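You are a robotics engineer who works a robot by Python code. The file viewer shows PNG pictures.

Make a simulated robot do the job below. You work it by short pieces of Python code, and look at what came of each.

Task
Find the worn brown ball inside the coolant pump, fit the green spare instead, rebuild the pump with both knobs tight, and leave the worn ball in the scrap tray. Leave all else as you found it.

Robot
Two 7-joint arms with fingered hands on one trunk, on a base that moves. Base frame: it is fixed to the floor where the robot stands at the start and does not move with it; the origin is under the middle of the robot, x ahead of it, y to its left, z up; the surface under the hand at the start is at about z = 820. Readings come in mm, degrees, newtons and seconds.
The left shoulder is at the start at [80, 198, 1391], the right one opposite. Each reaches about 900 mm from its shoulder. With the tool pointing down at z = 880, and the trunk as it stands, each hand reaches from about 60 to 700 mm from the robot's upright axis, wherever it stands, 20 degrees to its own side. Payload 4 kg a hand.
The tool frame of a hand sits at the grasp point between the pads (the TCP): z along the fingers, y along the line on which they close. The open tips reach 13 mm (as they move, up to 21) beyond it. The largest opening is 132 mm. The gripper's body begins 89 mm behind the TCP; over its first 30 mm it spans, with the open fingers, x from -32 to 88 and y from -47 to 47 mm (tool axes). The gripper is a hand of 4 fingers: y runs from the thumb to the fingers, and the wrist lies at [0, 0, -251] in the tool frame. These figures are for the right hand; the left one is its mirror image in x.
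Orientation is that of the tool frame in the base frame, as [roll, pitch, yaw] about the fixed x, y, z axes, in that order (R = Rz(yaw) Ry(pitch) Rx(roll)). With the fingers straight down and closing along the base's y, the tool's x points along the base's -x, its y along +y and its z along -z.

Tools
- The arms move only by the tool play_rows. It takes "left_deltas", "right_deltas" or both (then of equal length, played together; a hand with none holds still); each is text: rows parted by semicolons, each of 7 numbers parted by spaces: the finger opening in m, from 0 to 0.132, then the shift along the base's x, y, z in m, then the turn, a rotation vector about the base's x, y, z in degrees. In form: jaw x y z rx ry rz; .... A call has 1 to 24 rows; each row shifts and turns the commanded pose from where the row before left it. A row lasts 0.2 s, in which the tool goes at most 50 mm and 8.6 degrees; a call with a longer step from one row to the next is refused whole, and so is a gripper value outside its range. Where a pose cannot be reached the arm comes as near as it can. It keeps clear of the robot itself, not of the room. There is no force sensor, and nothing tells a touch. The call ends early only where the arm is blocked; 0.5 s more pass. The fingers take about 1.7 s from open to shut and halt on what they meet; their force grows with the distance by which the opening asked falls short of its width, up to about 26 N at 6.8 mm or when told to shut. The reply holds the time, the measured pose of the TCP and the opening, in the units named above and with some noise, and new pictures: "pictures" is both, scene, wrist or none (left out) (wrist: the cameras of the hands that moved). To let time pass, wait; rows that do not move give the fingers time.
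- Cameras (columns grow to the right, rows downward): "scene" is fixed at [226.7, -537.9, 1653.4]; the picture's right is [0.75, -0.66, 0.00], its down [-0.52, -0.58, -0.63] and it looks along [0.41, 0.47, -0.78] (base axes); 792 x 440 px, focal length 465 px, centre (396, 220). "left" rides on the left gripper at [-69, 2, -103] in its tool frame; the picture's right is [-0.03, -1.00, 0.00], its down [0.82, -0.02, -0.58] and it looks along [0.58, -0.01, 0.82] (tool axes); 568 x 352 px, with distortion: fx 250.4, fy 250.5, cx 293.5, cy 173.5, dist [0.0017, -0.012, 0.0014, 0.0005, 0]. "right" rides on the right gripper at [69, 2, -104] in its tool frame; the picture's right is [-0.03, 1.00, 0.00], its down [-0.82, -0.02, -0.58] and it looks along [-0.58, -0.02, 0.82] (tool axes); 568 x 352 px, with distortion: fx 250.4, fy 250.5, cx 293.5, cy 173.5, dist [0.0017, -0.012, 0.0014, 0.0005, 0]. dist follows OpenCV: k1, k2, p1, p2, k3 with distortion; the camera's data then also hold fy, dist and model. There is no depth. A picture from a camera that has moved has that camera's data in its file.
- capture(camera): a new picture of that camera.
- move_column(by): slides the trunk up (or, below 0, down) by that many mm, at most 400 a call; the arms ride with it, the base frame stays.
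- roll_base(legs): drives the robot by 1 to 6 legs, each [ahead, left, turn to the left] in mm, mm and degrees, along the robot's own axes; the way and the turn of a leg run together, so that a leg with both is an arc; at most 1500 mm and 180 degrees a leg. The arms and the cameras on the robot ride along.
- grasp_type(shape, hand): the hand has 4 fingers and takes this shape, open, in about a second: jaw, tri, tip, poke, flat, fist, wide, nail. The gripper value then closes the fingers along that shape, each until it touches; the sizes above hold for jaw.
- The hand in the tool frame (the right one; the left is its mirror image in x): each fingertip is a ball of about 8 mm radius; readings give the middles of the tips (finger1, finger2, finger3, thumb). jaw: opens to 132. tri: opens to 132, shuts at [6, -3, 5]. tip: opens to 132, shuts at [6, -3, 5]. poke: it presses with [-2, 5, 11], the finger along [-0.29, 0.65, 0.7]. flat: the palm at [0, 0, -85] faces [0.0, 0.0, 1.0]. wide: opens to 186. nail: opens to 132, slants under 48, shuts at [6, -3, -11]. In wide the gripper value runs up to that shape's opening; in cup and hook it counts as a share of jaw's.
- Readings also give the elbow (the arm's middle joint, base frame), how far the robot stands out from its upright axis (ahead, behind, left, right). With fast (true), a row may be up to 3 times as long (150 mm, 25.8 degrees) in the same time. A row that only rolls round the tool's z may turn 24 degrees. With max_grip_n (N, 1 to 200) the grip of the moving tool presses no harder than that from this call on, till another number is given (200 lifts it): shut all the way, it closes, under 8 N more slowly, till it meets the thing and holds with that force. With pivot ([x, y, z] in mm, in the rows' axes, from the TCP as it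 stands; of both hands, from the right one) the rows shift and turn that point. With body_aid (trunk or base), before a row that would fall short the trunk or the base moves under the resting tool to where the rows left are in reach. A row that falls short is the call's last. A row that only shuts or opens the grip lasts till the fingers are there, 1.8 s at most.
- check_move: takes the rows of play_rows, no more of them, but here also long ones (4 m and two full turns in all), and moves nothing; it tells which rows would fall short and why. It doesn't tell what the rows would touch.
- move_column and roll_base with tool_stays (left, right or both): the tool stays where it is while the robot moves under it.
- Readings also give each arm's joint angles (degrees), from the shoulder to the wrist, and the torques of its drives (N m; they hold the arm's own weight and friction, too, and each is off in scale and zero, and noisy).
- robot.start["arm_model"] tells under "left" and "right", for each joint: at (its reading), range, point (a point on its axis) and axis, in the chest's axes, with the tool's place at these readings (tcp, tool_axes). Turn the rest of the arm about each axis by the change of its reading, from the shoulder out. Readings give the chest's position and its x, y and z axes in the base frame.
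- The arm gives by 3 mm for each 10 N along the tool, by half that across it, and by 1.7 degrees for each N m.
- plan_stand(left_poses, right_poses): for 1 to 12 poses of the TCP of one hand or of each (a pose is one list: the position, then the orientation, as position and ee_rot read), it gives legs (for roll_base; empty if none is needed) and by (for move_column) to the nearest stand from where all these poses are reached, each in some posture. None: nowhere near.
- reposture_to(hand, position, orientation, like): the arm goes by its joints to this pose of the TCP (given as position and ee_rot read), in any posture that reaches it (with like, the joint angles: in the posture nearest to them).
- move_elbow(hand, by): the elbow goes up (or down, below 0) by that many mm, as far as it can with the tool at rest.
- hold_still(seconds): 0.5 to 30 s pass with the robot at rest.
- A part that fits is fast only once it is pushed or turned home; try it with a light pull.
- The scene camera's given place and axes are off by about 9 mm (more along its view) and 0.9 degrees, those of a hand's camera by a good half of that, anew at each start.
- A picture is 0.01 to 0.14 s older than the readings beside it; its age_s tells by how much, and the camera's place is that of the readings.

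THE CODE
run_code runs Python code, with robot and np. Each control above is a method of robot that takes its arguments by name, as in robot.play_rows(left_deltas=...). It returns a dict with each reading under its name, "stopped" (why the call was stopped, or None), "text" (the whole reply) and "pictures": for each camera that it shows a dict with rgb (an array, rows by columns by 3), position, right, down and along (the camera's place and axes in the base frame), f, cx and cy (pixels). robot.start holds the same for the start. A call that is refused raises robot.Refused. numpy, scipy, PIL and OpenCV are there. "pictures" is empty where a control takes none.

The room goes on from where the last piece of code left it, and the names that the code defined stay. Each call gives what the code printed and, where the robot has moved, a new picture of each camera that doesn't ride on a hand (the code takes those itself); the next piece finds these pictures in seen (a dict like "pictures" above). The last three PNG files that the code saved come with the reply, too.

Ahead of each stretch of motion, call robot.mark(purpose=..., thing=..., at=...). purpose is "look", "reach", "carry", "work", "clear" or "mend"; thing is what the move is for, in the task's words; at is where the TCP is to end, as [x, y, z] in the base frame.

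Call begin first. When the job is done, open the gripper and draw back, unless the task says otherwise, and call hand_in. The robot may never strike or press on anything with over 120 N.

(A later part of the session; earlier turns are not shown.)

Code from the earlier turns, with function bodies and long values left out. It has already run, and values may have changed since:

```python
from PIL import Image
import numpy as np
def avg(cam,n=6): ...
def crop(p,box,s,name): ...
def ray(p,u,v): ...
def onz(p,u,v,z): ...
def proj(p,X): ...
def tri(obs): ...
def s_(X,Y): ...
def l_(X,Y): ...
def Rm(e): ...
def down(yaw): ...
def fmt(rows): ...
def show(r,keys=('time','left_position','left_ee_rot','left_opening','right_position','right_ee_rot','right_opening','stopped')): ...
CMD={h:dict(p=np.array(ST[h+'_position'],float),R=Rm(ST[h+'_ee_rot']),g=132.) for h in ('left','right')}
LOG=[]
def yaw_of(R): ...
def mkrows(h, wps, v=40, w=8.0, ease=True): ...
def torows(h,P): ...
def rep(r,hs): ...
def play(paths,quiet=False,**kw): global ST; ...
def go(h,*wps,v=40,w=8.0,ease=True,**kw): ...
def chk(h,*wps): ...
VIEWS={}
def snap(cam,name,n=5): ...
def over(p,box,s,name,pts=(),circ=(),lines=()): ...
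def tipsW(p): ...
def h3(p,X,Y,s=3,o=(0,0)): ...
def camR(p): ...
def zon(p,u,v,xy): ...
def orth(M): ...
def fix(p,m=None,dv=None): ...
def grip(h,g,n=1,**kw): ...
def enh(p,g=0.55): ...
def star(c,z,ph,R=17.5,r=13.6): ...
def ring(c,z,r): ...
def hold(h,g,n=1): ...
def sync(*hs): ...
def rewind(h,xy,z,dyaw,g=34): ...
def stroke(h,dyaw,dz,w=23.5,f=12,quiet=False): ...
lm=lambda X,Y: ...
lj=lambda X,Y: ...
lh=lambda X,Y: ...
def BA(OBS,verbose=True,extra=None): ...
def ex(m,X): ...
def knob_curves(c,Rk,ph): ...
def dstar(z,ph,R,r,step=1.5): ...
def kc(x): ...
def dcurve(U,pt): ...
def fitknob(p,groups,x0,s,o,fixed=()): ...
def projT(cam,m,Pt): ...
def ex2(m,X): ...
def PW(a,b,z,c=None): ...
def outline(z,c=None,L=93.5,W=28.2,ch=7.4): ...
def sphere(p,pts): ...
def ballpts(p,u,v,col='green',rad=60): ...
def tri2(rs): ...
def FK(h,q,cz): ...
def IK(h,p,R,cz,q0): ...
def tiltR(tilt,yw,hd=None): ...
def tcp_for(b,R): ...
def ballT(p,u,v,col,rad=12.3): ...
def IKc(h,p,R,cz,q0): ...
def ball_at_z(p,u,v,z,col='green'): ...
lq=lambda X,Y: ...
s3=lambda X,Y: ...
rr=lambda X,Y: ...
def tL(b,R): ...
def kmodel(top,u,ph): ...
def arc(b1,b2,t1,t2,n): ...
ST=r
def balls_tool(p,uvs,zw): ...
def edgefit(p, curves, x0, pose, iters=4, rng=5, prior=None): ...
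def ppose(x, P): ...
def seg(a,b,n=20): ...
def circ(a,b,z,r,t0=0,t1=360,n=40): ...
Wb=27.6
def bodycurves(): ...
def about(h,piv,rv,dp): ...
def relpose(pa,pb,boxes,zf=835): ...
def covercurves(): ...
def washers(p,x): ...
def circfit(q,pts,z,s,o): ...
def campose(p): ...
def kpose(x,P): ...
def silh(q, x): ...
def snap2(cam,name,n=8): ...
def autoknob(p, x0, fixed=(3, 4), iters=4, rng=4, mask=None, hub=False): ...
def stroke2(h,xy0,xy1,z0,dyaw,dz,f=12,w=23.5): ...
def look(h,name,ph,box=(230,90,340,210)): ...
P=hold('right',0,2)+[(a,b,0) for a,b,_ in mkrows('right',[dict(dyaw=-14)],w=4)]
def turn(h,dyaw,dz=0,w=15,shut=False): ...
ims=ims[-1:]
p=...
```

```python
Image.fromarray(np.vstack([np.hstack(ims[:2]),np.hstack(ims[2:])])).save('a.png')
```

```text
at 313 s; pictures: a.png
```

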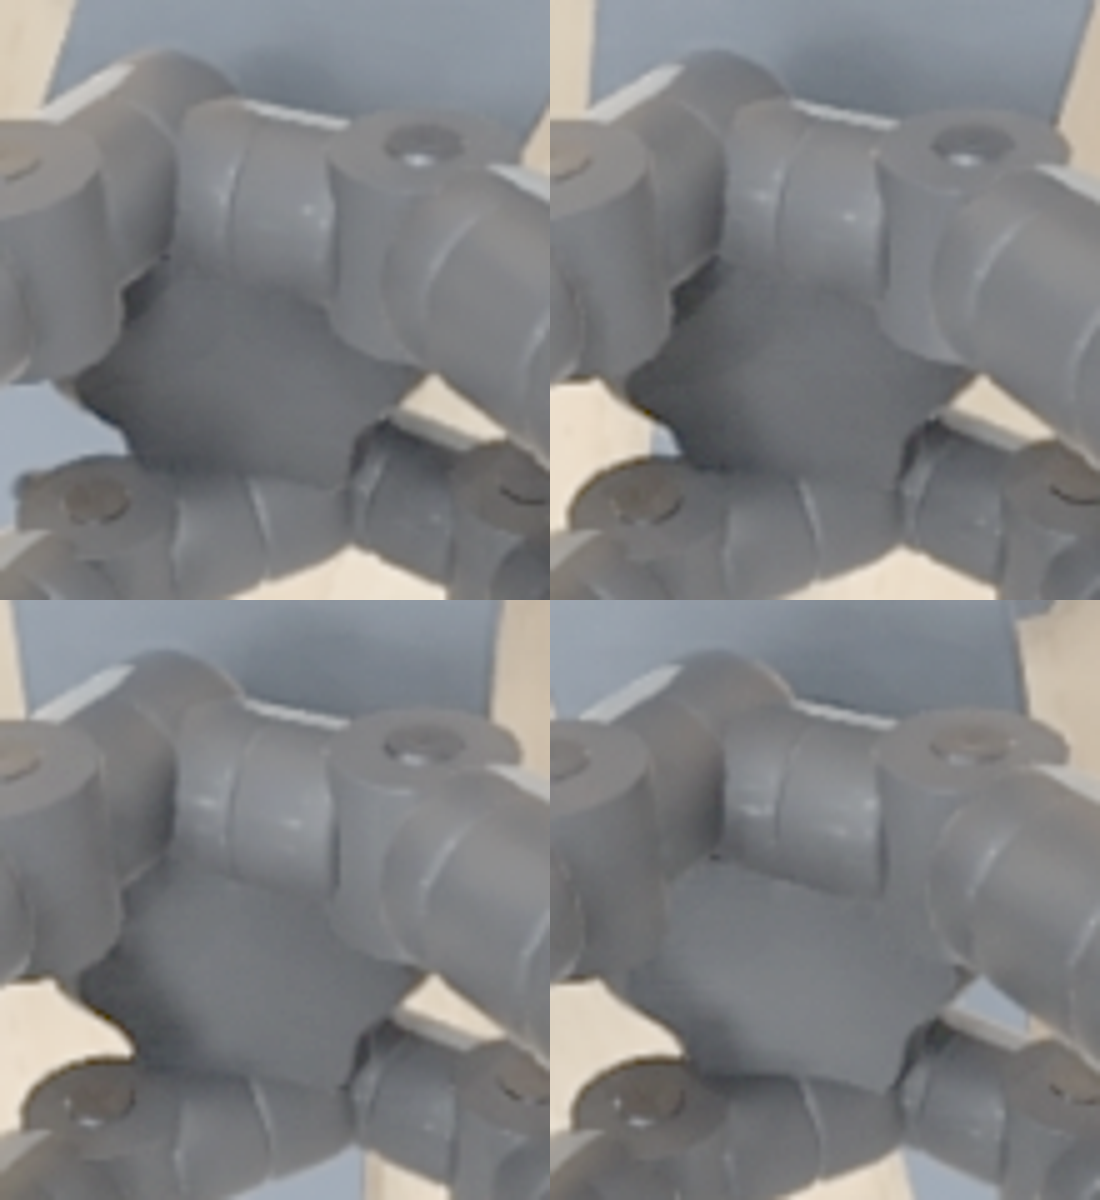

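```python
ims=ims[-1:]
for i in range(3):
    r=turn('right',-12,0,w=4)
    p=snap2('right','K22_%d'%i,2); ims.append(np.array(Image.fromarray(enh(p,0.4)['rgb']).crop((230,100,340,220)).resize((550,600),Image.BICUBIC)))
    if abs(r['right_joint torques'][6]+0.03)>0.8 or r['right_opening']>6: break
while len(ims)<4: ims.append(ims[-1]*0)
Image.fromarray(np.vstack([np.hstack(ims[:2]),np.hstack(ims[2:])])).save('b.png')
```

```text
right t 314.0 pos [580.4, -272.1, 1002.2] rot [-179.7, -0.2, 55.9] open 1.7 | cmd [ 578.6  -271.   1002.05] [-180.    0.   55.] 
   q [8.8, 20.3, 28.5, 67.6, 112.0, 157.4, 137.4] tq [-1.69, 12.82, 10.26, 8.81, 0.57, 1.74, 0.22] chest z 1392.7
right t 315.3 pos [579.0, -272.0, 997.8] rot [-180.0, -0.4, 43.5] open 0.7 | cmd [ 578.6  -271.   1002.05] [-180.    0.   43.] 
   q [8.7, 21.1, 24.9, 71.0, 111.3, 158.2, 149.2] tq [-2.4, 14.5, 10.29, 10.15, 0.57, 1.4, 0.09] chest z 1392.7
right t 316.7 pos [579.2, -272.5, 997.2] rot [-179.9, -1.7, 33.6] open 0.9 | cmd [ 578.6  -271.   1002.05] [-180.    0.   31.] 
   q [9.3, 22.1, 21.1, 74.8, 112.4, 158.1, 159.2] tq [-0.53, 12.6, 9.93, 9.11, -0.28, 1.1, -0.03] chest z 1392.8
STOPPED stopped in row 4 (right hand): the arm was blocked; the commanded pose is now the measured one
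time: 316.7
left_position: [622.4, 85.3, 904.5]
left_ee_rot: [-179.6, 0.0, 75.2]
left_opening: 47.0
left_shape: jaw
left_fingertips: [[-17.6, 32.1, 5.3], [17.8, 32.5, 5.2], [18.3, -32.8, 5.5], [-18.1, -32.0, 4.1]]
left_joint angles: [-11.8, 45.2, -11.4, 63.2, 139.0, 120.1, 135.8]
left_joint torques: [2.16, 18.67, 16.44, 2.08, -0.06, -0.44, 0.2]
left_elbow: [320.5, 149.1, 1155.4]
right_position: [579.2, -272.5, 997.2]
right_ee_rot: [-179.9, -1.7, 33.6]
right_opening: 0.9
right_shape: tri
right_fingertips: [[18.7, -5.1, -0.7], [-18.0, 10.0, 4.0], [-18.2, 4.7, -1.7], [19.6, -9.0, 4.3]]
right_joint angles: [9.3, 22.1, 21.1, 74.8, 112.4, 158.1, 159.2]
right_joint torques: [-0.53, 12.6, 9.93, 9.11, -0.28, 1.1, -0.03]
right_elbow: [282.0, -230.6, 1140.1]
right joints allow a turn about the tool's z of: [10.0, -360.0]
trunk travel left (down, up): [-803.0, 37.0]
robot x, y, heading: [3.4, 1.8, 0.7]
stands out: [693.0, 275.0, 276.0, 334.0]
chest position: [7.4, -2.7, 1392.8]
chest axes: [[1.0, 0.0049, -0.0044], [-0.0049, 1.0, 0.0013], [0.0044, -0.0012, 1.0]]
stopped in row 4 (right hand): the arm was blocked; the commanded pose is now the measured one
time: 316.7
left_position: [622.4, 85.3, 904.5]
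left_ee_rot: [-179.6, 0.0, 75.2]
left_opening: 47.0
left_shape: jaw
left_fingertips: [[-17.6, 32.1, 5.3], [17.8, 32.5, 5.2], [18.3, -32.8, 5.5], [-18.1, -32.0, 4.1]]
left_joint angles: [-11.8, 45.2, -11.4, 63.2, 139.0, 120.1, 135.8]
left_joint torques: [2.16, 18.67, 16.44, 2.08, -0.06, -0.44, 0.2]
left_elbow: [320.5, 149.1, 1155.4]
right_position: [579.2, -272.5, 997.2]
right_ee_rot: [-179.9, -1.7, 33.6]
right_opening: 0.9
right_shape: tri
right_fingertips: [[18.7, -5.1, -0.7], [-18.0, 10.0, 4.0], [-18.2, 4.7, -1.7], [19.6, -9.0, 4.3]]
right_joint angles: [9.3, 22.1, 21.1, 74.8, 112.4, 158.1, 159.2]
right_joint torques: [-0.53, 12.6, 9.93, 9.11, -0.28, 1.1, -0.03]
right_elbow: [282.0, -230.6, 1140.1]
right joints allow a turn about the tool's z of: [10.0, -360.0]
trunk travel left (down, up): [-803.0, 37.0]
robot x, y, heading: [3.4, 1.8, 0.7]
stands out: [693.0, 275.0, 276.0, 334.0]
chest position: [7.4, -2.7, 1392.8]
chest axes: [[1.0, 0.0049, -0.0044], [-0.0049, 1.0, 0.0013], [0.0044, -0.0012, 1.0]]
stopped in row 4 (right hand): the arm was blocked; the commanded pose is now the measured one
Traceback (most recent call last):
  File "code119", line 3, in <module>
    r=turn('right',-12,0,w=4)
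  File "code111", line 5, in turn
    return play({h:P},max_grip_n=200)
  File "code7", line 47, in play
    rep(r,paths); print(r['text']); raise RuntimeError('stopped/short')
                                    ^^^^^^^^^^^^^^^^^^^^^^^^^^^^^^^^^^^
RuntimeError: stopped/short
at 317 s; pictures: scene
```

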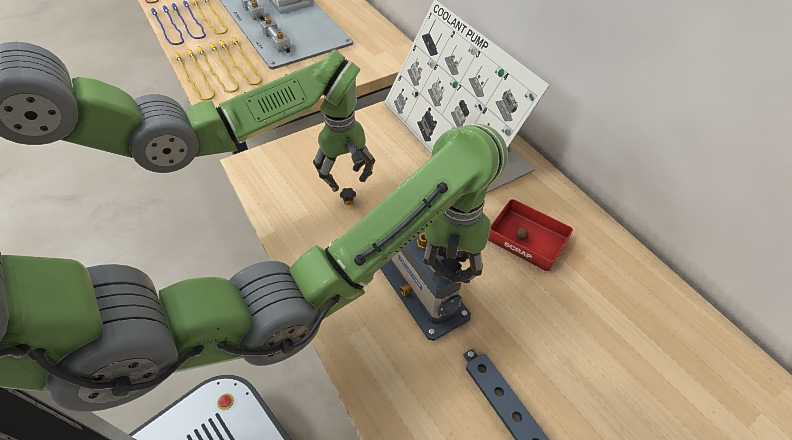

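```python
sync('right')
p=snap2('right','K23',4); ims.append(np.array(Image.fromarray(enh(p,0.4)['rgb']).crop((230,100,340,220)).resize((550,600),Image.BICUBIC)))
print(len(ims))
Image.fromarray(np.vstack([np.hstack(ims[:2]),np.hstack(ims[2:4])])).save('b.png'); crop(enh(p,0.45),(0,0,568,352),2,'a.png')
s=snap('scene','S5',3); crop(s,(410,210,500,310),9,'c.png')
```

```text
4
at 317 s; pictures: b.png, a.png, c.png
```

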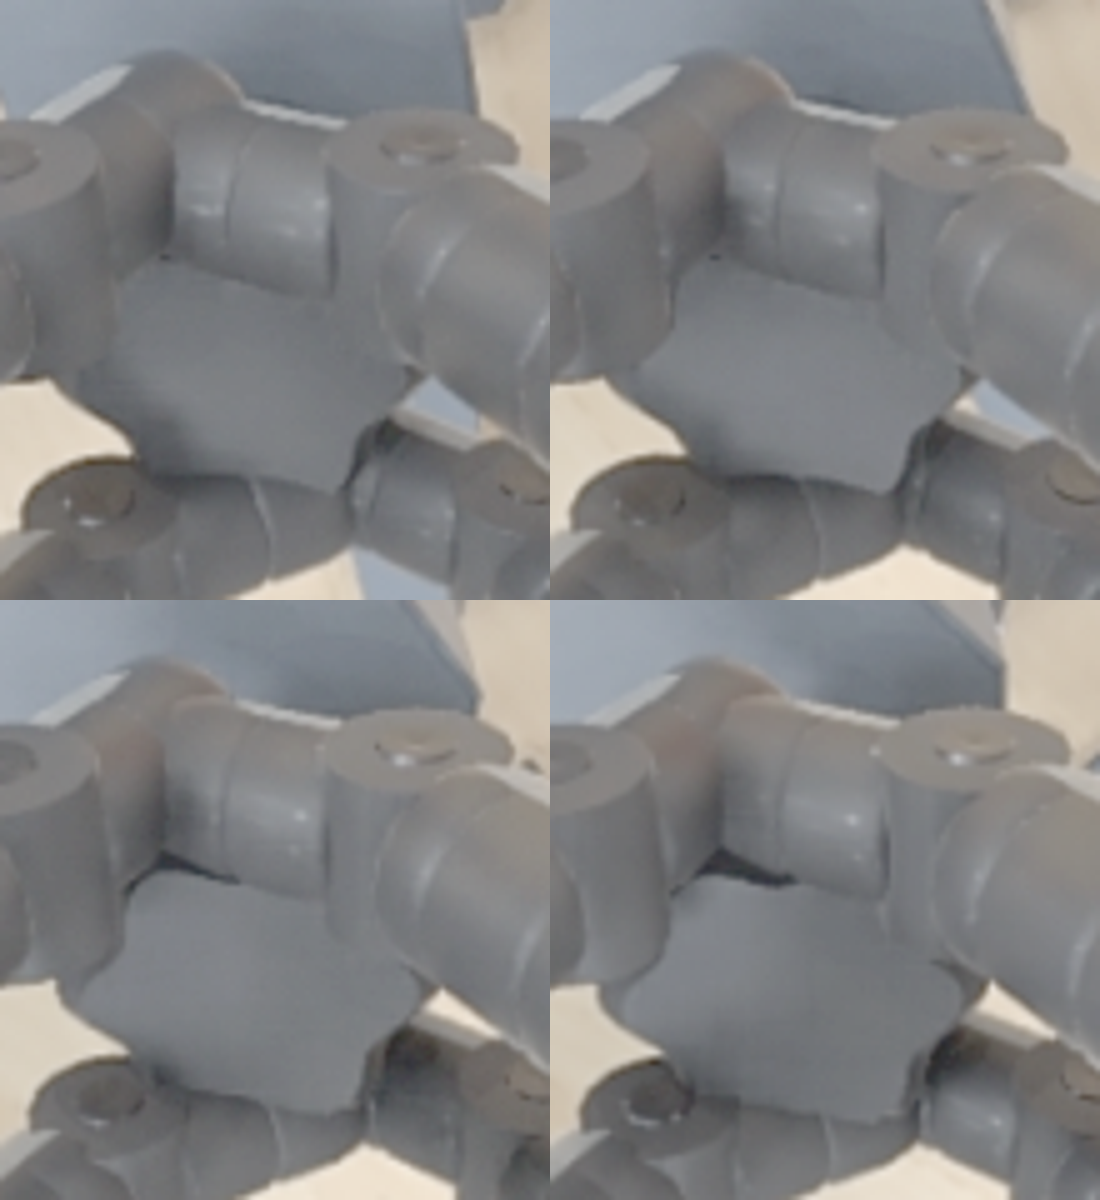

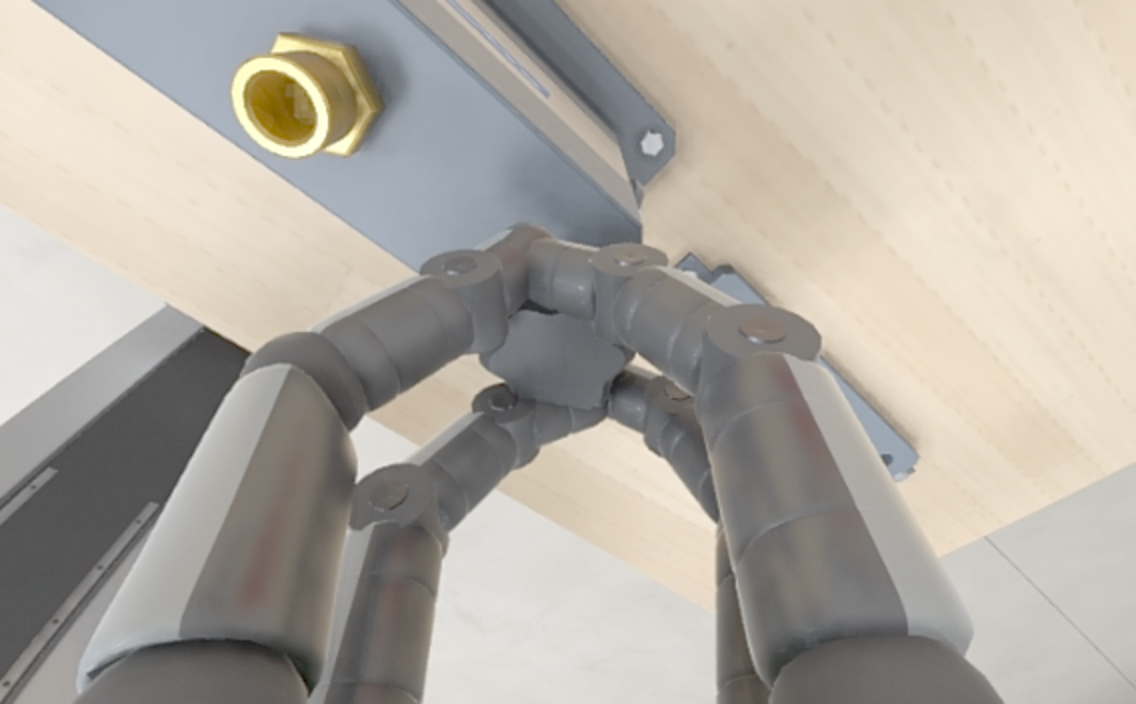

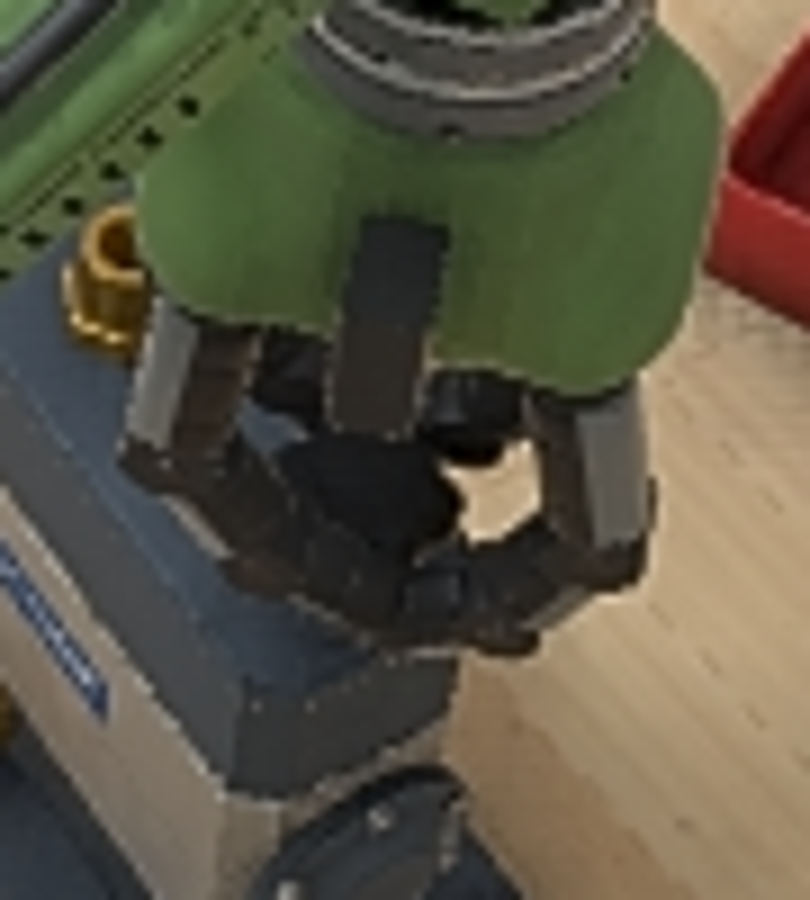

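```python
def strong(p,box,s):
    a=p['rgb'][box[1]:box[3],box[0]:box[2]].astype(float); a=np.clip((a-8)/(70-8),0,1)**0.8*255
    return np.array(Image.fromarray(a.astype(np.uint8)).resize((a.shape[1]*s,a.shape[0]*s),Image.BICUBIC))
L=[strong(VIEWS[n],(232,140,328,212),7) for n in ['K18','K20','K21_2','K22_0','K22_1','K23']]
Image.fromarray(np.vstack([np.hstack(L[:2]),np.hstack(L[2:4]),np.hstack(L[4:])])).save('a.png')
for r_ in LOG[-13:]: print(r_['time'],r_['right_ee_rot'],r_['right_position'],r_['right_joint torques'],r_['right_fingertips'])
```

```text
299.3 [-179.7, 0.1, -9.6] [579.8, -270.0, 1004.1] [-0.55, 12.14, 9.74, 8.37, -0.06, -0.03, 0.04] [[17.7, 28.1, 5.3], [-17.8, 27.6, 4.9], [-18.1, -27.4, 4.3], [19.2, -28.5, 4.5]]
302.4 [-179.9, -0.2, -140.1] [576.5, -271.5, 1003.3] [-1.44, 13.67, 10.33, 9.54, 0.72, -0.1, -0.03] [[17.7, 9.9, 5.5], [-18.0, 14.6, 3.1], [-17.7, -17.3, 4.9], [19.0, -10.2, 3.9]]
303.8 [-179.8, -0.2, -164.9] [578.9, -269.6, 999.8] [0.89, 15.71, 12.14, 10.63, -0.4, -1.1, -0.03] [[18.1, -0.4, 2.3], [-18.1, 5.7, 0.7], [-18.1, -4.5, 0.6], [20.1, -5.5, 2.4]]
305.3 [-179.7, -0.5, 174.9] [578.6, -266.9, 1000.3] [1.57, 13.83, 11.59, 10.32, -0.71, -1.11, -0.09] [[18.3, -3.9, -0.3], [-17.7, 6.7, 3.0], [-16.9, 1.1, -0.8], [21.9, -8.3, 4.1]]
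307.0 [-179.6, -0.1, 150.5] [579.8, -269.1, 1000.9] [1.96, 12.95, 10.38, 8.76, -1.11, -0.4, 0.0] [[18.2, -5.0, -0.3], [-17.9, 7.5, 3.6], [-18.0, 1.3, -0.5], [21.9, -8.3, 4.1]]
308.2 [-179.5, -0.1, 115.8] [581.5, -269.4, 1001.4] [0.83, 11.76, 9.21, 8.37, -0.38, 0.98, 0.21] [[18.2, -5.0, -0.3], [-17.8, 7.7, 2.6], [-18.8, 2.6, -1.5], [20.8, -8.2, 5.2]]
309.2 [-179.7, -0.2, 104.0] [580.9, -270.0, 1001.8] [0.59, 11.6, 9.0, 7.83, -0.45, 0.99, 0.25] [[18.2, -5.0, -0.3], [-17.8, 7.7, 2.6], [-18.8, 2.6, -1.5], [20.8, -8.2, 5.2]]
310.3 [-179.7, -0.3, 92.2] [581.0, -270.5, 1001.8] [-0.11, 11.96, 8.98, 8.12, -0.02, 1.81, 0.31] [[18.2, -5.0, -0.3], [-17.8, 7.7, 2.6], [-18.8, 2.6, -1.5], [20.8, -8.2, 5.2]]
311.4 [-179.7, -0.2, 80.6] [580.7, -271.2, 1000.6] [-0.43, 11.18, 9.41, 7.91, 0.13, 2.18, 0.4] [[18.2, -5.0, -0.3], [-17.8, 7.7, 2.6], [-18.8, 2.6, -1.5], [20.8, -8.2, 5.2]]
312.7 [-179.7, -0.1, 68.5] [580.7, -271.7, 1000.6] [-0.62, 12.75, 9.09, 7.99, 0.43, 2.33, 0.48] [[18.2, -5.0, -0.3], [-17.8, 7.7, 2.6], [-18.8, 2.6, -1.5], [20.8, -8.2, 5.2]]
314.0 [-179.7, -0.2, 55.9] [580.4, -272.1, 1002.2] [-1.69, 12.82, 10.26, 8.81, 0.57, 1.74, 0.22] [[18.2, -5.0, -0.3], [-18.3, 8.3, 4.5], [-18.8, 2.6, -1.5], [20.8, -8.2, 5.2]]
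315.3 [-180.0, -0.4, 43.5] [579.0, -272.0, 997.8] [-2.4, 14.5, 10.29, 10.15, 0.57, 1.4, 0.09] [[18.1, -6.0, -0.1], [-17.7, 9.2, 3.5], [-17.5, 4.5, -1.3], [19.6, -9.0, 4.3]]
316.7 [-179.9, -1.7, 33.6] [579.2, -272.5, 997.2] [-0.53, 12.6, 9.93, 9.11, -0.28, 1.1, -0.03] [[18.7, -5.1, -0.7], [-18.0, 10.0, 4.0], [-18.2, 4.7, -1.7], [19.6, -9.0, 4.3]]
at 317 s; pictures: a.png
```

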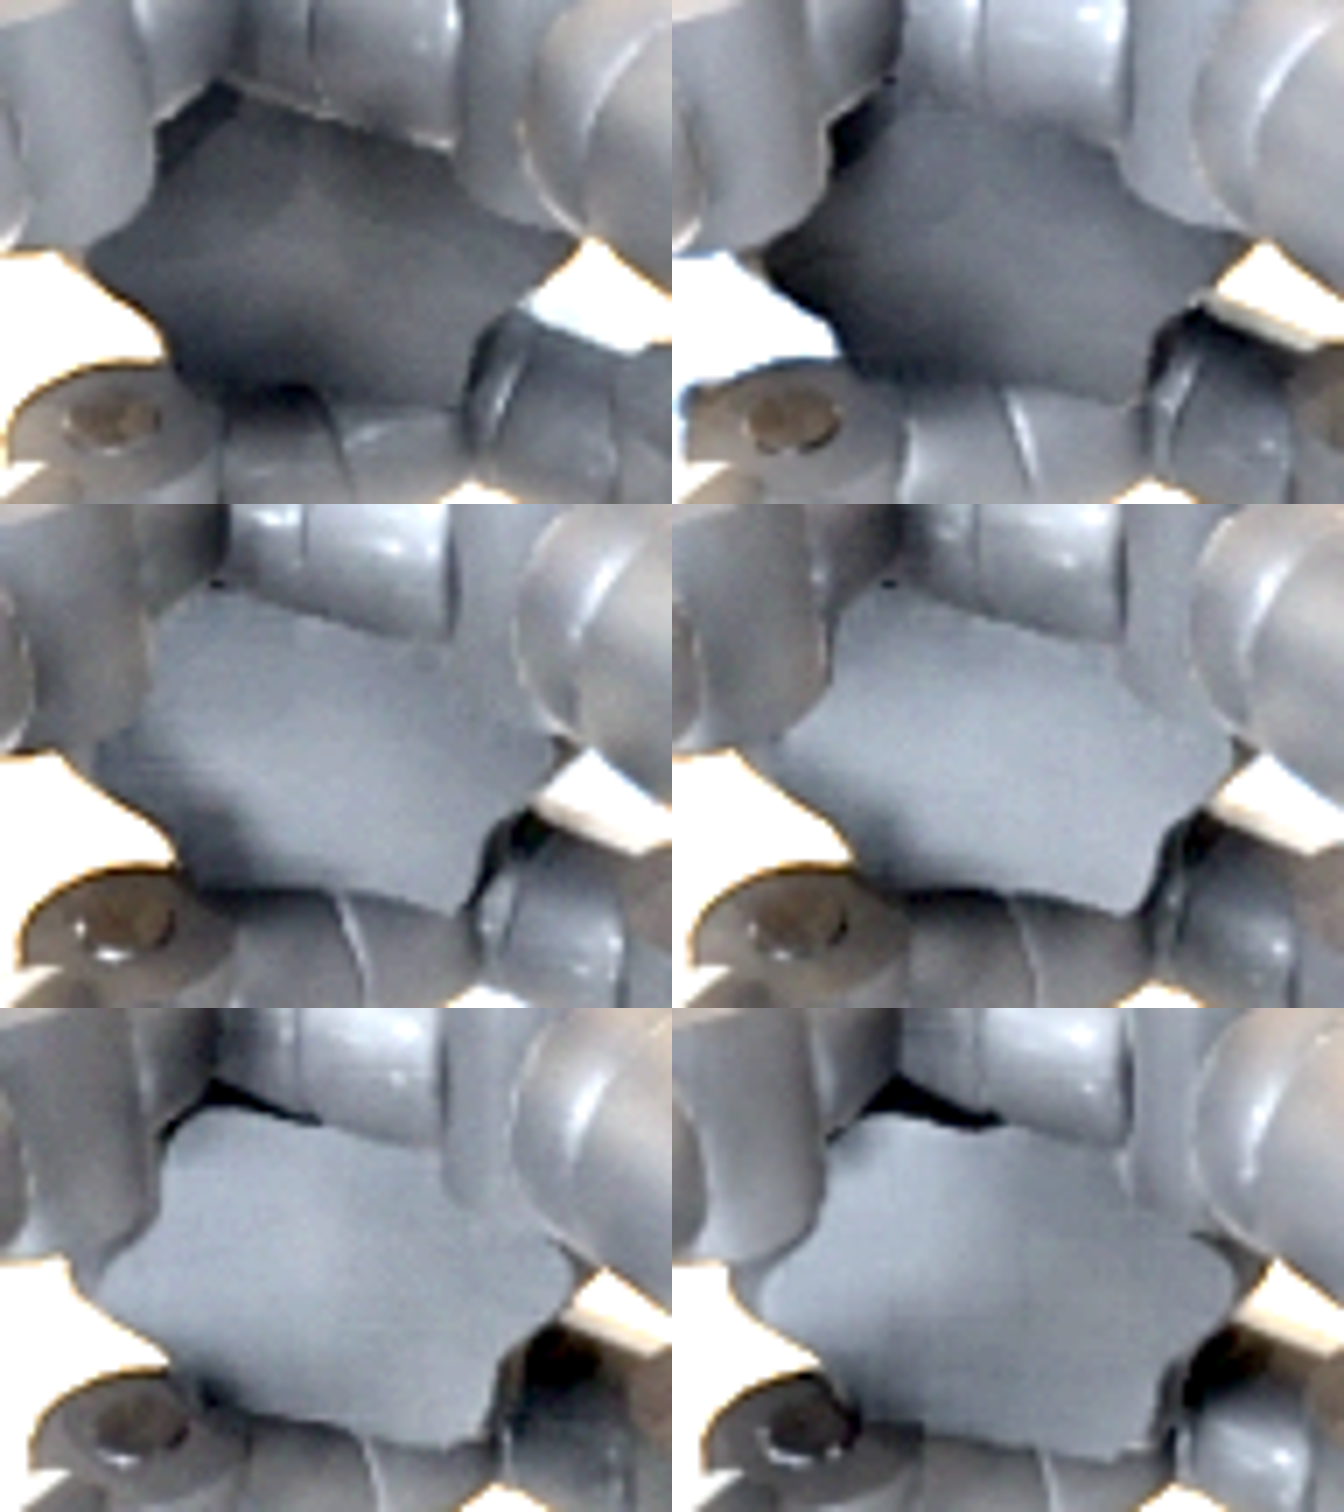

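```python
grip('right',44,quiet=True)
P=[(a,b,44) for a,b,_ in mkrows('right',[dict(p=[578.8,-271,1003.6],R=down(45)),dict(dyaw=79.6,w=20)],w=7.5)]
try: play({'right':P})
except robot.Refused as e: print(e)
p=snap2('right','K24',5); crop(enh(p),(230,90,340,210),8,'a.png'); crop(enh(p),(0,0,568,352),2,'b.png')
```

```text
right t 317.5 pos [579.2, -272.2, 1000.4] rot [-180.0, -2.6, 34.0] open 1.2 | cmd [ 579.2 -272.5  997.2] [-179.9   -1.7   33.6] 
   q [9.5, 21.8, 21.0, 75.7, 113.2, 157.9, 159.0] tq [1.45, 11.65, 7.89, 6.76, -0.6, -0.18, 0.39] chest z 1394.2
STOPPED stopped in row 1 (right hand): the arm was blocked; the commanded pose is now the measured one
time: 317.5
left_position: [622.9, 85.6, 904.9]
left_ee_rot: [-179.7, 0.0, 75.2]
left_opening: 47.0
left_shape: jaw
left_fingertips: [[-17.6, 32.1, 5.3], [17.8, 32.5, 5.2], [18.3, -32.8, 5.5], [-18.1, -32.0, 4.1]]
left_joint angles: [-11.8, 45.3, -11.4, 63.1, 139.1, 120.1, 135.8]
left_joint torques: [2.59, 18.8, 16.92, 2.44, -0.09, -0.5, 0.26]
left_elbow: [315.6, 145.9, 1158.6]
right_position: [579.2, -272.2, 1000.4]
right_ee_rot: [-180.0, -2.6, 34.0]
right_opening: 1.2
right_shape: tri
right_fingertips: [[17.9, 3.0, 3.1], [-18.5, 11.8, 6.1], [-18.1, 2.0, 0.9], [20.0, -11.4, 5.8]]
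right_joint angles: [9.5, 21.8, 21.0, 75.7, 113.2, 157.9, 159.0]
right_joint torques: [1.45, 11.65, 7.89, 6.76, -0.6, -0.18, 0.39]
right_elbow: [284.8, -229.9, 1141.1]
right joints allow a turn about the tool's z of: [10.0, -360.0]
trunk travel left (down, up): [-803.0, 37.0]
robot x, y, heading: [3.3, 1.8, 0.7]
stands out: [692.0, 275.0, 277.0, 334.0]
chest position: [7.2, -2.8, 1394.2]
chest axes: [[1.0, 0.0047, -0.0031], [-0.0047, 1.0, 0.001], [0.0031, -0.001, 1.0]]
stopped in row 1 (right hand): the arm was blocked; the commanded pose is now the measured one
time: 317.5
left_position: [622.9, 85.6, 904.9]
left_ee_rot: [-179.7, 0.0, 75.2]
left_opening: 47.0
left_shape: jaw
left_fingertips: [[-17.6, 32.1, 5.3], [17.8, 32.5, 5.2], [18.3, -32.8, 5.5], [-18.1, -32.0, 4.1]]
left_joint angles: [-11.8, 45.3, -11.4, 63.1, 139.1, 120.1, 135.8]
left_joint torques: [2.59, 18.8, 16.92, 2.44, -0.09, -0.5, 0.26]
left_elbow: [315.6, 145.9, 1158.6]
right_position: [579.2, -272.2, 1000.4]
right_ee_rot: [-180.0, -2.6, 34.0]
right_opening: 1.2
right_shape: tri
right_fingertips: [[17.9, 3.0, 3.1], [-18.5, 11.8, 6.1], [-18.1, 2.0, 0.9], [20.0, -11.4, 5.8]]
right_joint angles: [9.5, 21.8, 21.0, 75.7, 113.2, 157.9, 159.0]
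right_joint torques: [1.45, 11.65, 7.89, 6.76, -0.6, -0.18, 0.39]
right_elbow: [284.8, -229.9, 1141.1]
right joints allow a turn about the tool's z of: [10.0, -360.0]
trunk travel left (down, up): [-803.0, 37.0]
robot x, y, heading: [3.3, 1.8, 0.7]
stands out: [692.0, 275.0, 277.0, 334.0]
chest position: [7.2, -2.8, 1394.2]
chest axes: [[1.0, 0.0047, -0.0031], [-0.0047, 1.0, 0.001], [0.0031, -0.001, 1.0]]
stopped in row 1 (right hand): the arm was blocked; the commanded pose is now the measured one
Traceback (most recent call last):
  File "code122", line 1, in <module>
    grip('right',44,quiet=True)
    ~~~~^^^^^^^^^^^^^^^^^^^^^^^
  File "code13", line 3, in grip
    def grip(h,g,n=1,**kw): return play({h:[(CMD[h]['p'].copy(),CMD[h]['R'],g)]*n},**kw)
                                   ~~~~^^^^^^^^^^^^^^^^^^^^^^^^^^^^^^^^^^^^^^^^^^^^^^^^^
  File "code7", line 47, in play
    rep(r,paths); print(r['text']); raise RuntimeError('stopped/short')
                                    ^^^^^^^^^^^^^^^^^^^^^^^^^^^^^^^^^^^
RuntimeError: stopped/short
at 318 s; pictures: scene
```

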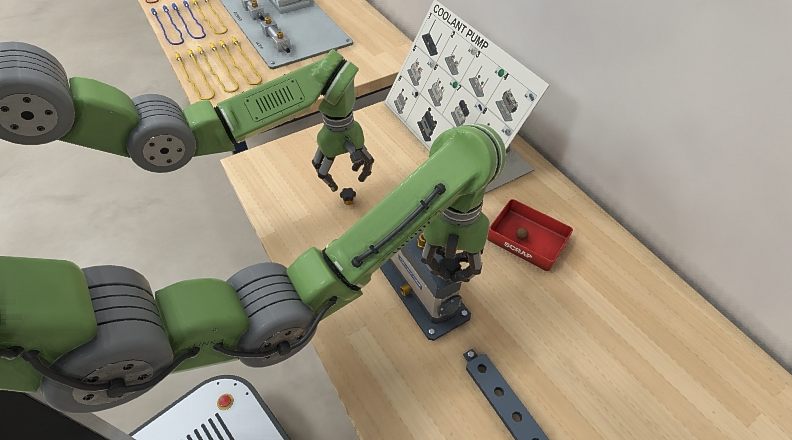

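```python
sync('right')
p=snap2('right','K24',4); crop(enh(p,0.45),(0,0,568,352),2,'a.png')
s=snap('scene','S6',4); crop(enh(s,0.7),(380,100,530,310),5,'c.png')
```

```text
at 318 s; pictures: a.png, c.png
```

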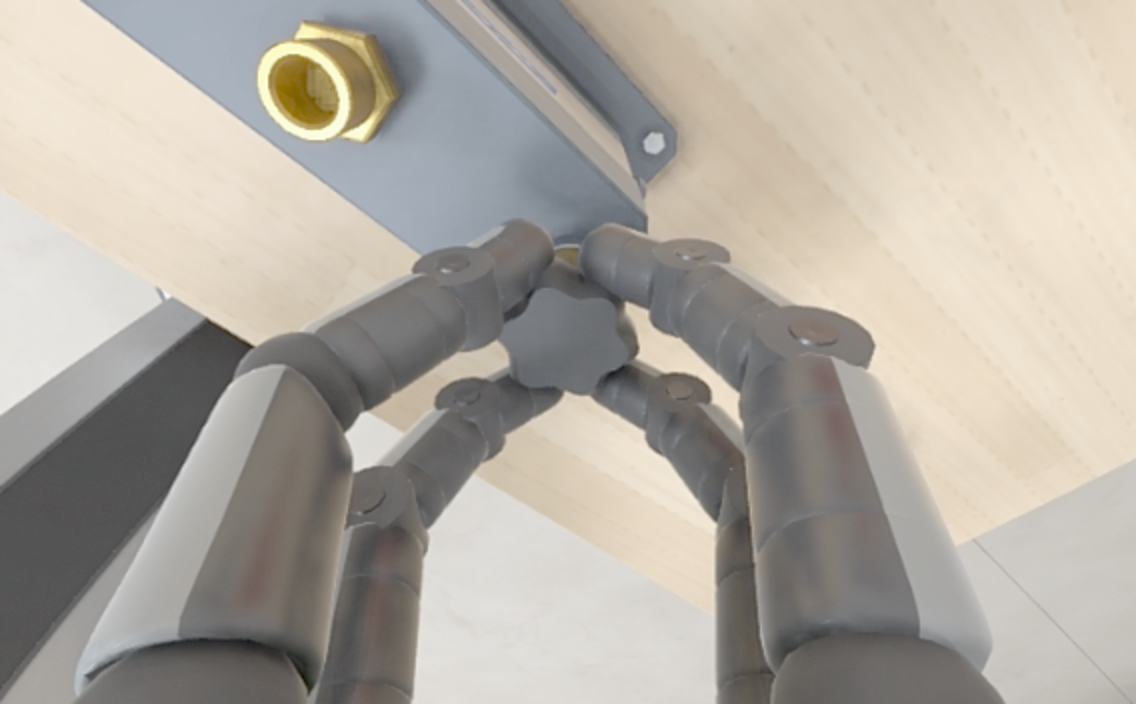

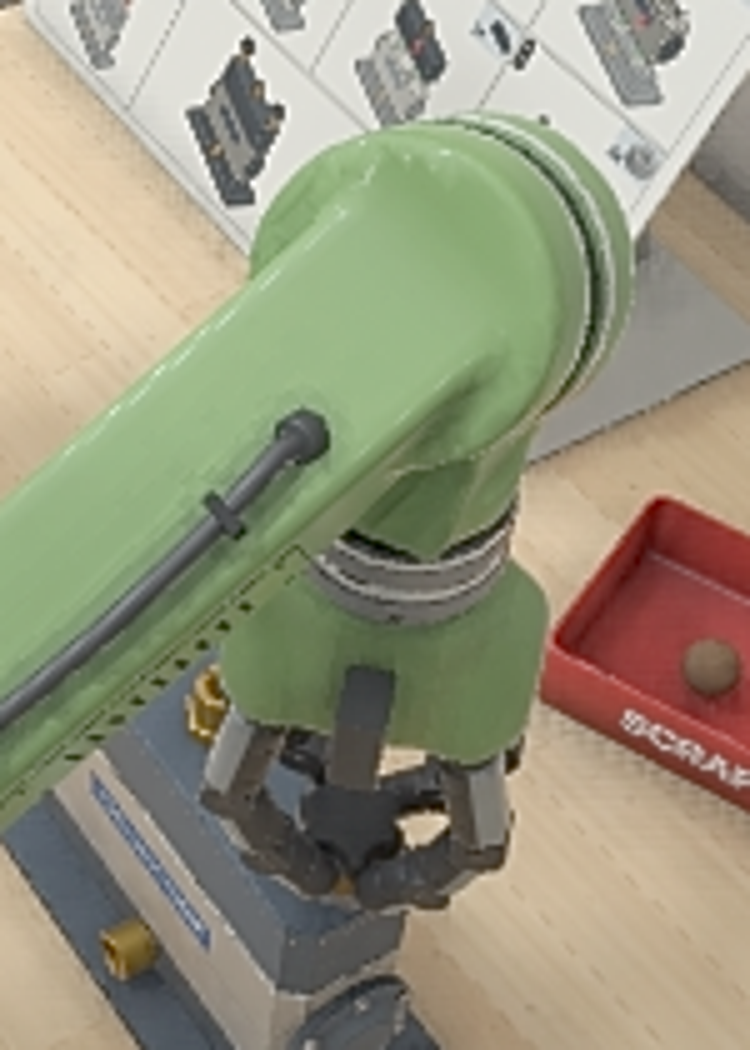

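```python
robot.mark(purpose="mend",thing="right knob",at=[578.8,-271,1003.6])
def safe(fn,*a,**k):
    try: return fn(*a,**k)
    except RuntimeError: sync('right','left'); return None
def play(paths,quiet=False,**kw):
    global ST
    n=max(len(P) for P in paths.values())
    paths={h:P+[P[-1]]*(n-len(P)) for h,P in paths.items()}
    for i in range(0,n,24):
        a={h+'_deltas':fmt(torows(h,P[i:i+24])) for h,P in paths.items()}
        r=robot.play_rows(**a,**kw); ST=r; LOG.append(r)
        for h,P in paths.items():
            q=P[i:i+24][-1]; CMD[h]=dict(p=q[0].copy(),R=q[1],g=q[2])
        if r['stopped'] or 'short' in r['text']:
            print(r['text']); raise RuntimeError('stopped/short')
    if not quiet: rep(r,paths)
    return r
grip('right',44)
p=snap2('right','K25',4); crop(enh(p),(230,90,340,210),8,'a.png')
```

```text
right t 319.1 pos [578.7, -270.8, 998.6] rot [-179.9, -1.7, 33.4] open 44.0 | cmd [ 579.2 -272.2 1000.4] [-180.    -2.6   34. ] 
   q [9.3, 22.4, 21.0, 74.4, 112.3, 158.3, 159.1] tq [-0.27, 12.62, 8.64, 7.36, 0.06, -0.08, 0.01] chest z 1394.0
at 319 s; pictures: scene, a.png
```

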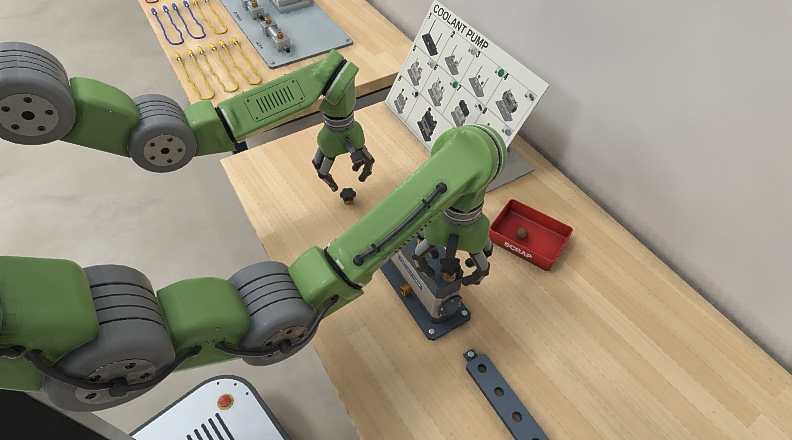

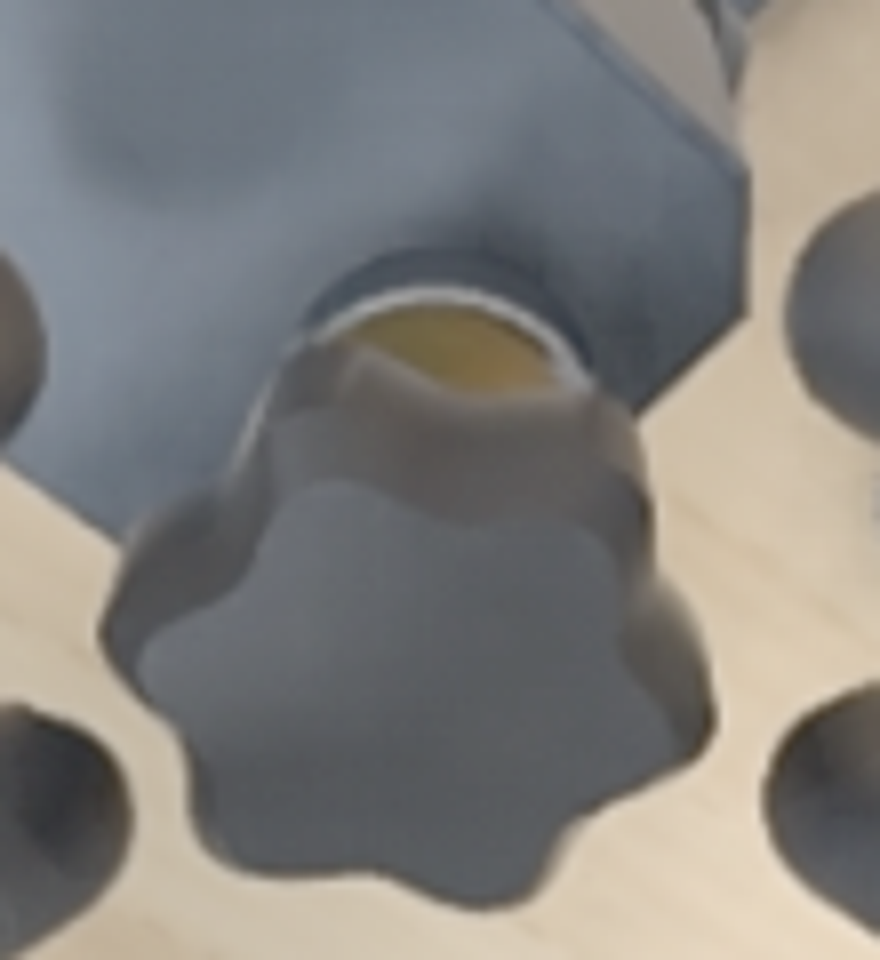

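```python
CMD['right']=dict(p=np.array([579.2,-272.5,997.2]),R=Rm([-179.9,-1.7,33.6]),g=44)
def phasefit(p,ph0,rel=(0,0,5),fixed=(3,4)):
    best=None
    for dz in (0,3,-3):
      for d in (0,-8,8):
        try: r=autoknob(p,np.array([*(p['tp']+rel+np.array([0,0,dz])),0,0,ph0+d]),rng=6,iters=6,fixed=fixed)
        except Exception: continue
        if best is None or r[1]/r[2]<best[1]/best[2]: best=r
    return best
r=phasefit(p,52,(0,0,8)); print(r); over(enh(fix(p)),(230,90,340,210),8,'a.png',lines=kc(r[0]))
# knob height above the cover: fit the cover edges in the same picture
def cc2(): return [seg([-76,Wb,0],[-10,Wb,0]),seg([-76,-Wb,0],[-10,-Wb,0]),circ(0,0,24.3,10,0,360,24)]
for n,ph in (('K25',52),('K14',50),('K9',40),('K7',40),('K5',38),('Rb2',51)):
    v=VIEWS[n]; rr=phasefit(v,ph,np.array([579,-271,1008])-v['tp']); print(n,rr)
crop(enh(p),(0,0,568,352),2,'b.png')
```

```text
(array([ 577.02, -270.56, 1007.85,    0.  ,    0.  ,   49.03]), np.float64(0.25137547127675025), 240)
K25 (array([ 577.03, -270.55, 1007.86,    0.  ,    0.  ,   49.03]), np.float64(0.260961593146694), 241)
K14 (array([ 577.76, -268.84, 1008.  ,   -0.  ,    0.  ,   50.01]), np.float64(0.1750484345641931), 226)
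K9 (array([ 578.09, -269.62, 1009.61,    0.  ,    0.  ,   41.26]), np.float64(0.2004671522420478), 206)
K7 (array([ 578.32, -269.24, 1010.01,    0.  ,    0.  ,   39.29]), np.float64(0.19943641920289948), 209)
K5 (array([ 577.46, -269.19, 1011.92,   -0.  ,    0.  ,   38.39]), np.float64(0.21105659501915425), 248)
Rb2 (array([ 577.47, -272.15, 1006.88,   -0.  ,    0.  ,   49.04]), np.float64(0.2391793484402544), 203)
at 319 s; pictures: a.png, b.png
```

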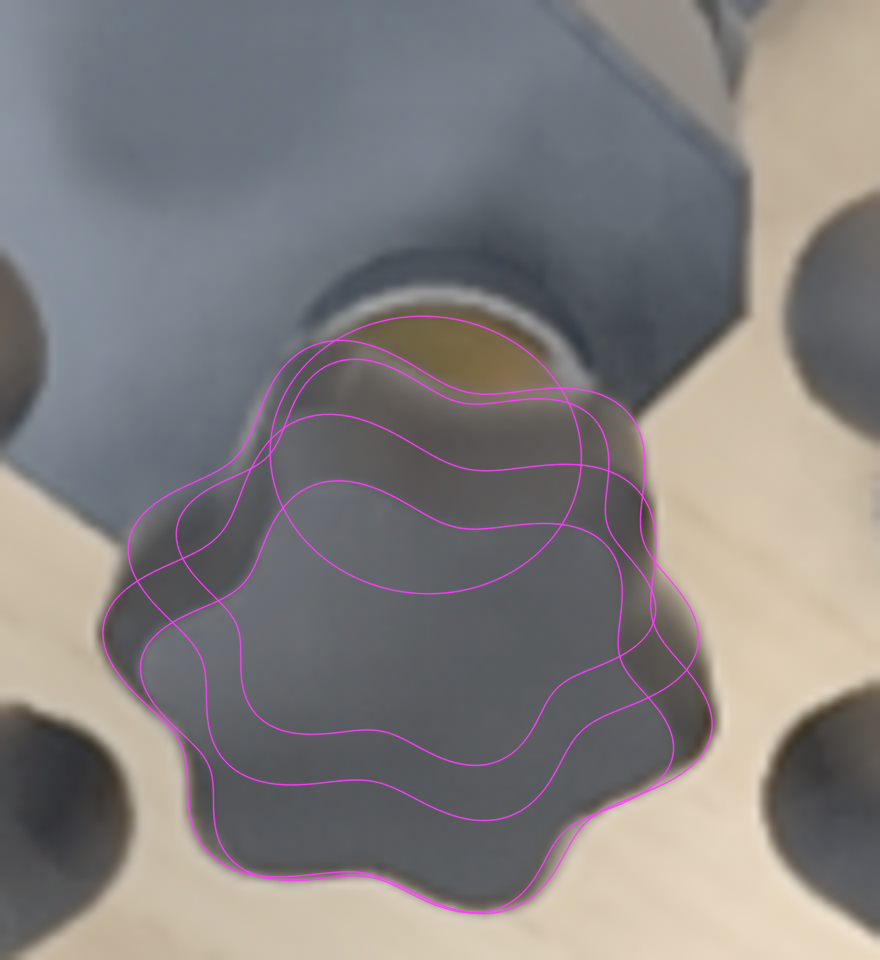

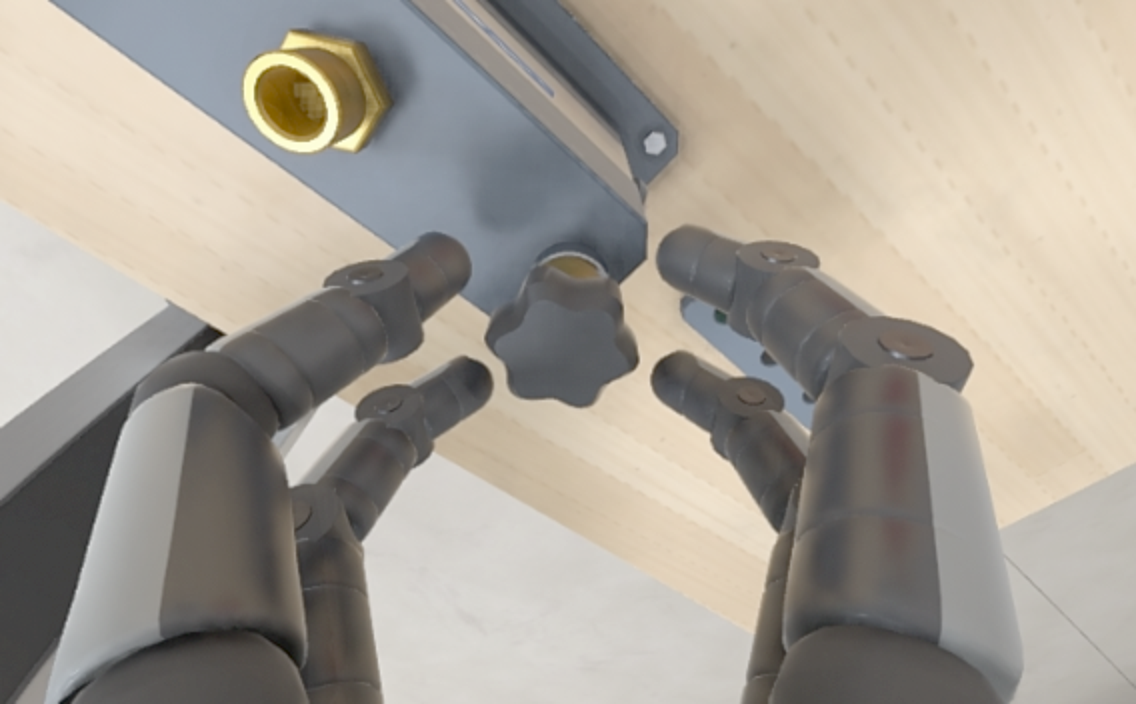

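```python
go('right',dict(p=[578.6,-271,1003.6],R=down(55),g=40),w=7.5,v=4,quiet=True)
robot.mark(purpose="work",thing="right knob",at=[578.6,-271,1003.6])
P=hold('right',0)+[(a,b,0) for a,b,_ in mkrows('right',[dict(dyaw=-20)],w=6)]
play({'right':P},max_grip_n=12)
p=snap2('right','K26',3); crop(enh(p),(230,90,340,210),8,'a.png')
grip('right',46)
p=snap2('right','K27',4); crop(enh(p),(230,90,340,210),8,'b.png'); print(phasefit(p,49,(0,0,4)),phasefit(p,30,(0,0,4)))
```

```text
right t 322.7 pos [575.2, -270.8, 1006.2] rot [-179.5, -0.8, 36.9] open 0.5 | cmd [ 578.6 -271.  1003.6] [-180.    0.   35.] 
   q [9.0, 21.6, 24.4, 72.0, 108.2, 162.4, 152.2] tq [1.49, 12.67, 8.76, 7.82, -1.39, -0.69, 0.55] chest z 1393.4
right t 324.9 pos [577.0, -270.6, 1005.0] rot [-179.5, -0.6, 36.7] open 47.1 | cmd [ 578.6 -271.  1003.6] [-180.    0.   35.] 
   q [9.0, 21.3, 24.8, 72.0, 107.9, 162.7, 151.9] tq [-0.45, 12.48, 8.85, 7.82, -0.04, 0.06, -0.02] chest z 1392.8
(array([ 576.55, -270.32, 1007.22,    0.  ,    0.  ,   49.08]), np.float64(0.18539681231462998), 239) (array([ 576.53, -270.33, 1007.2 ,    0.  ,    0.  ,   49.07]), np.float64(0.18053914444133962), 239)
at 325 s; pictures: scene, a.png, b.png
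```

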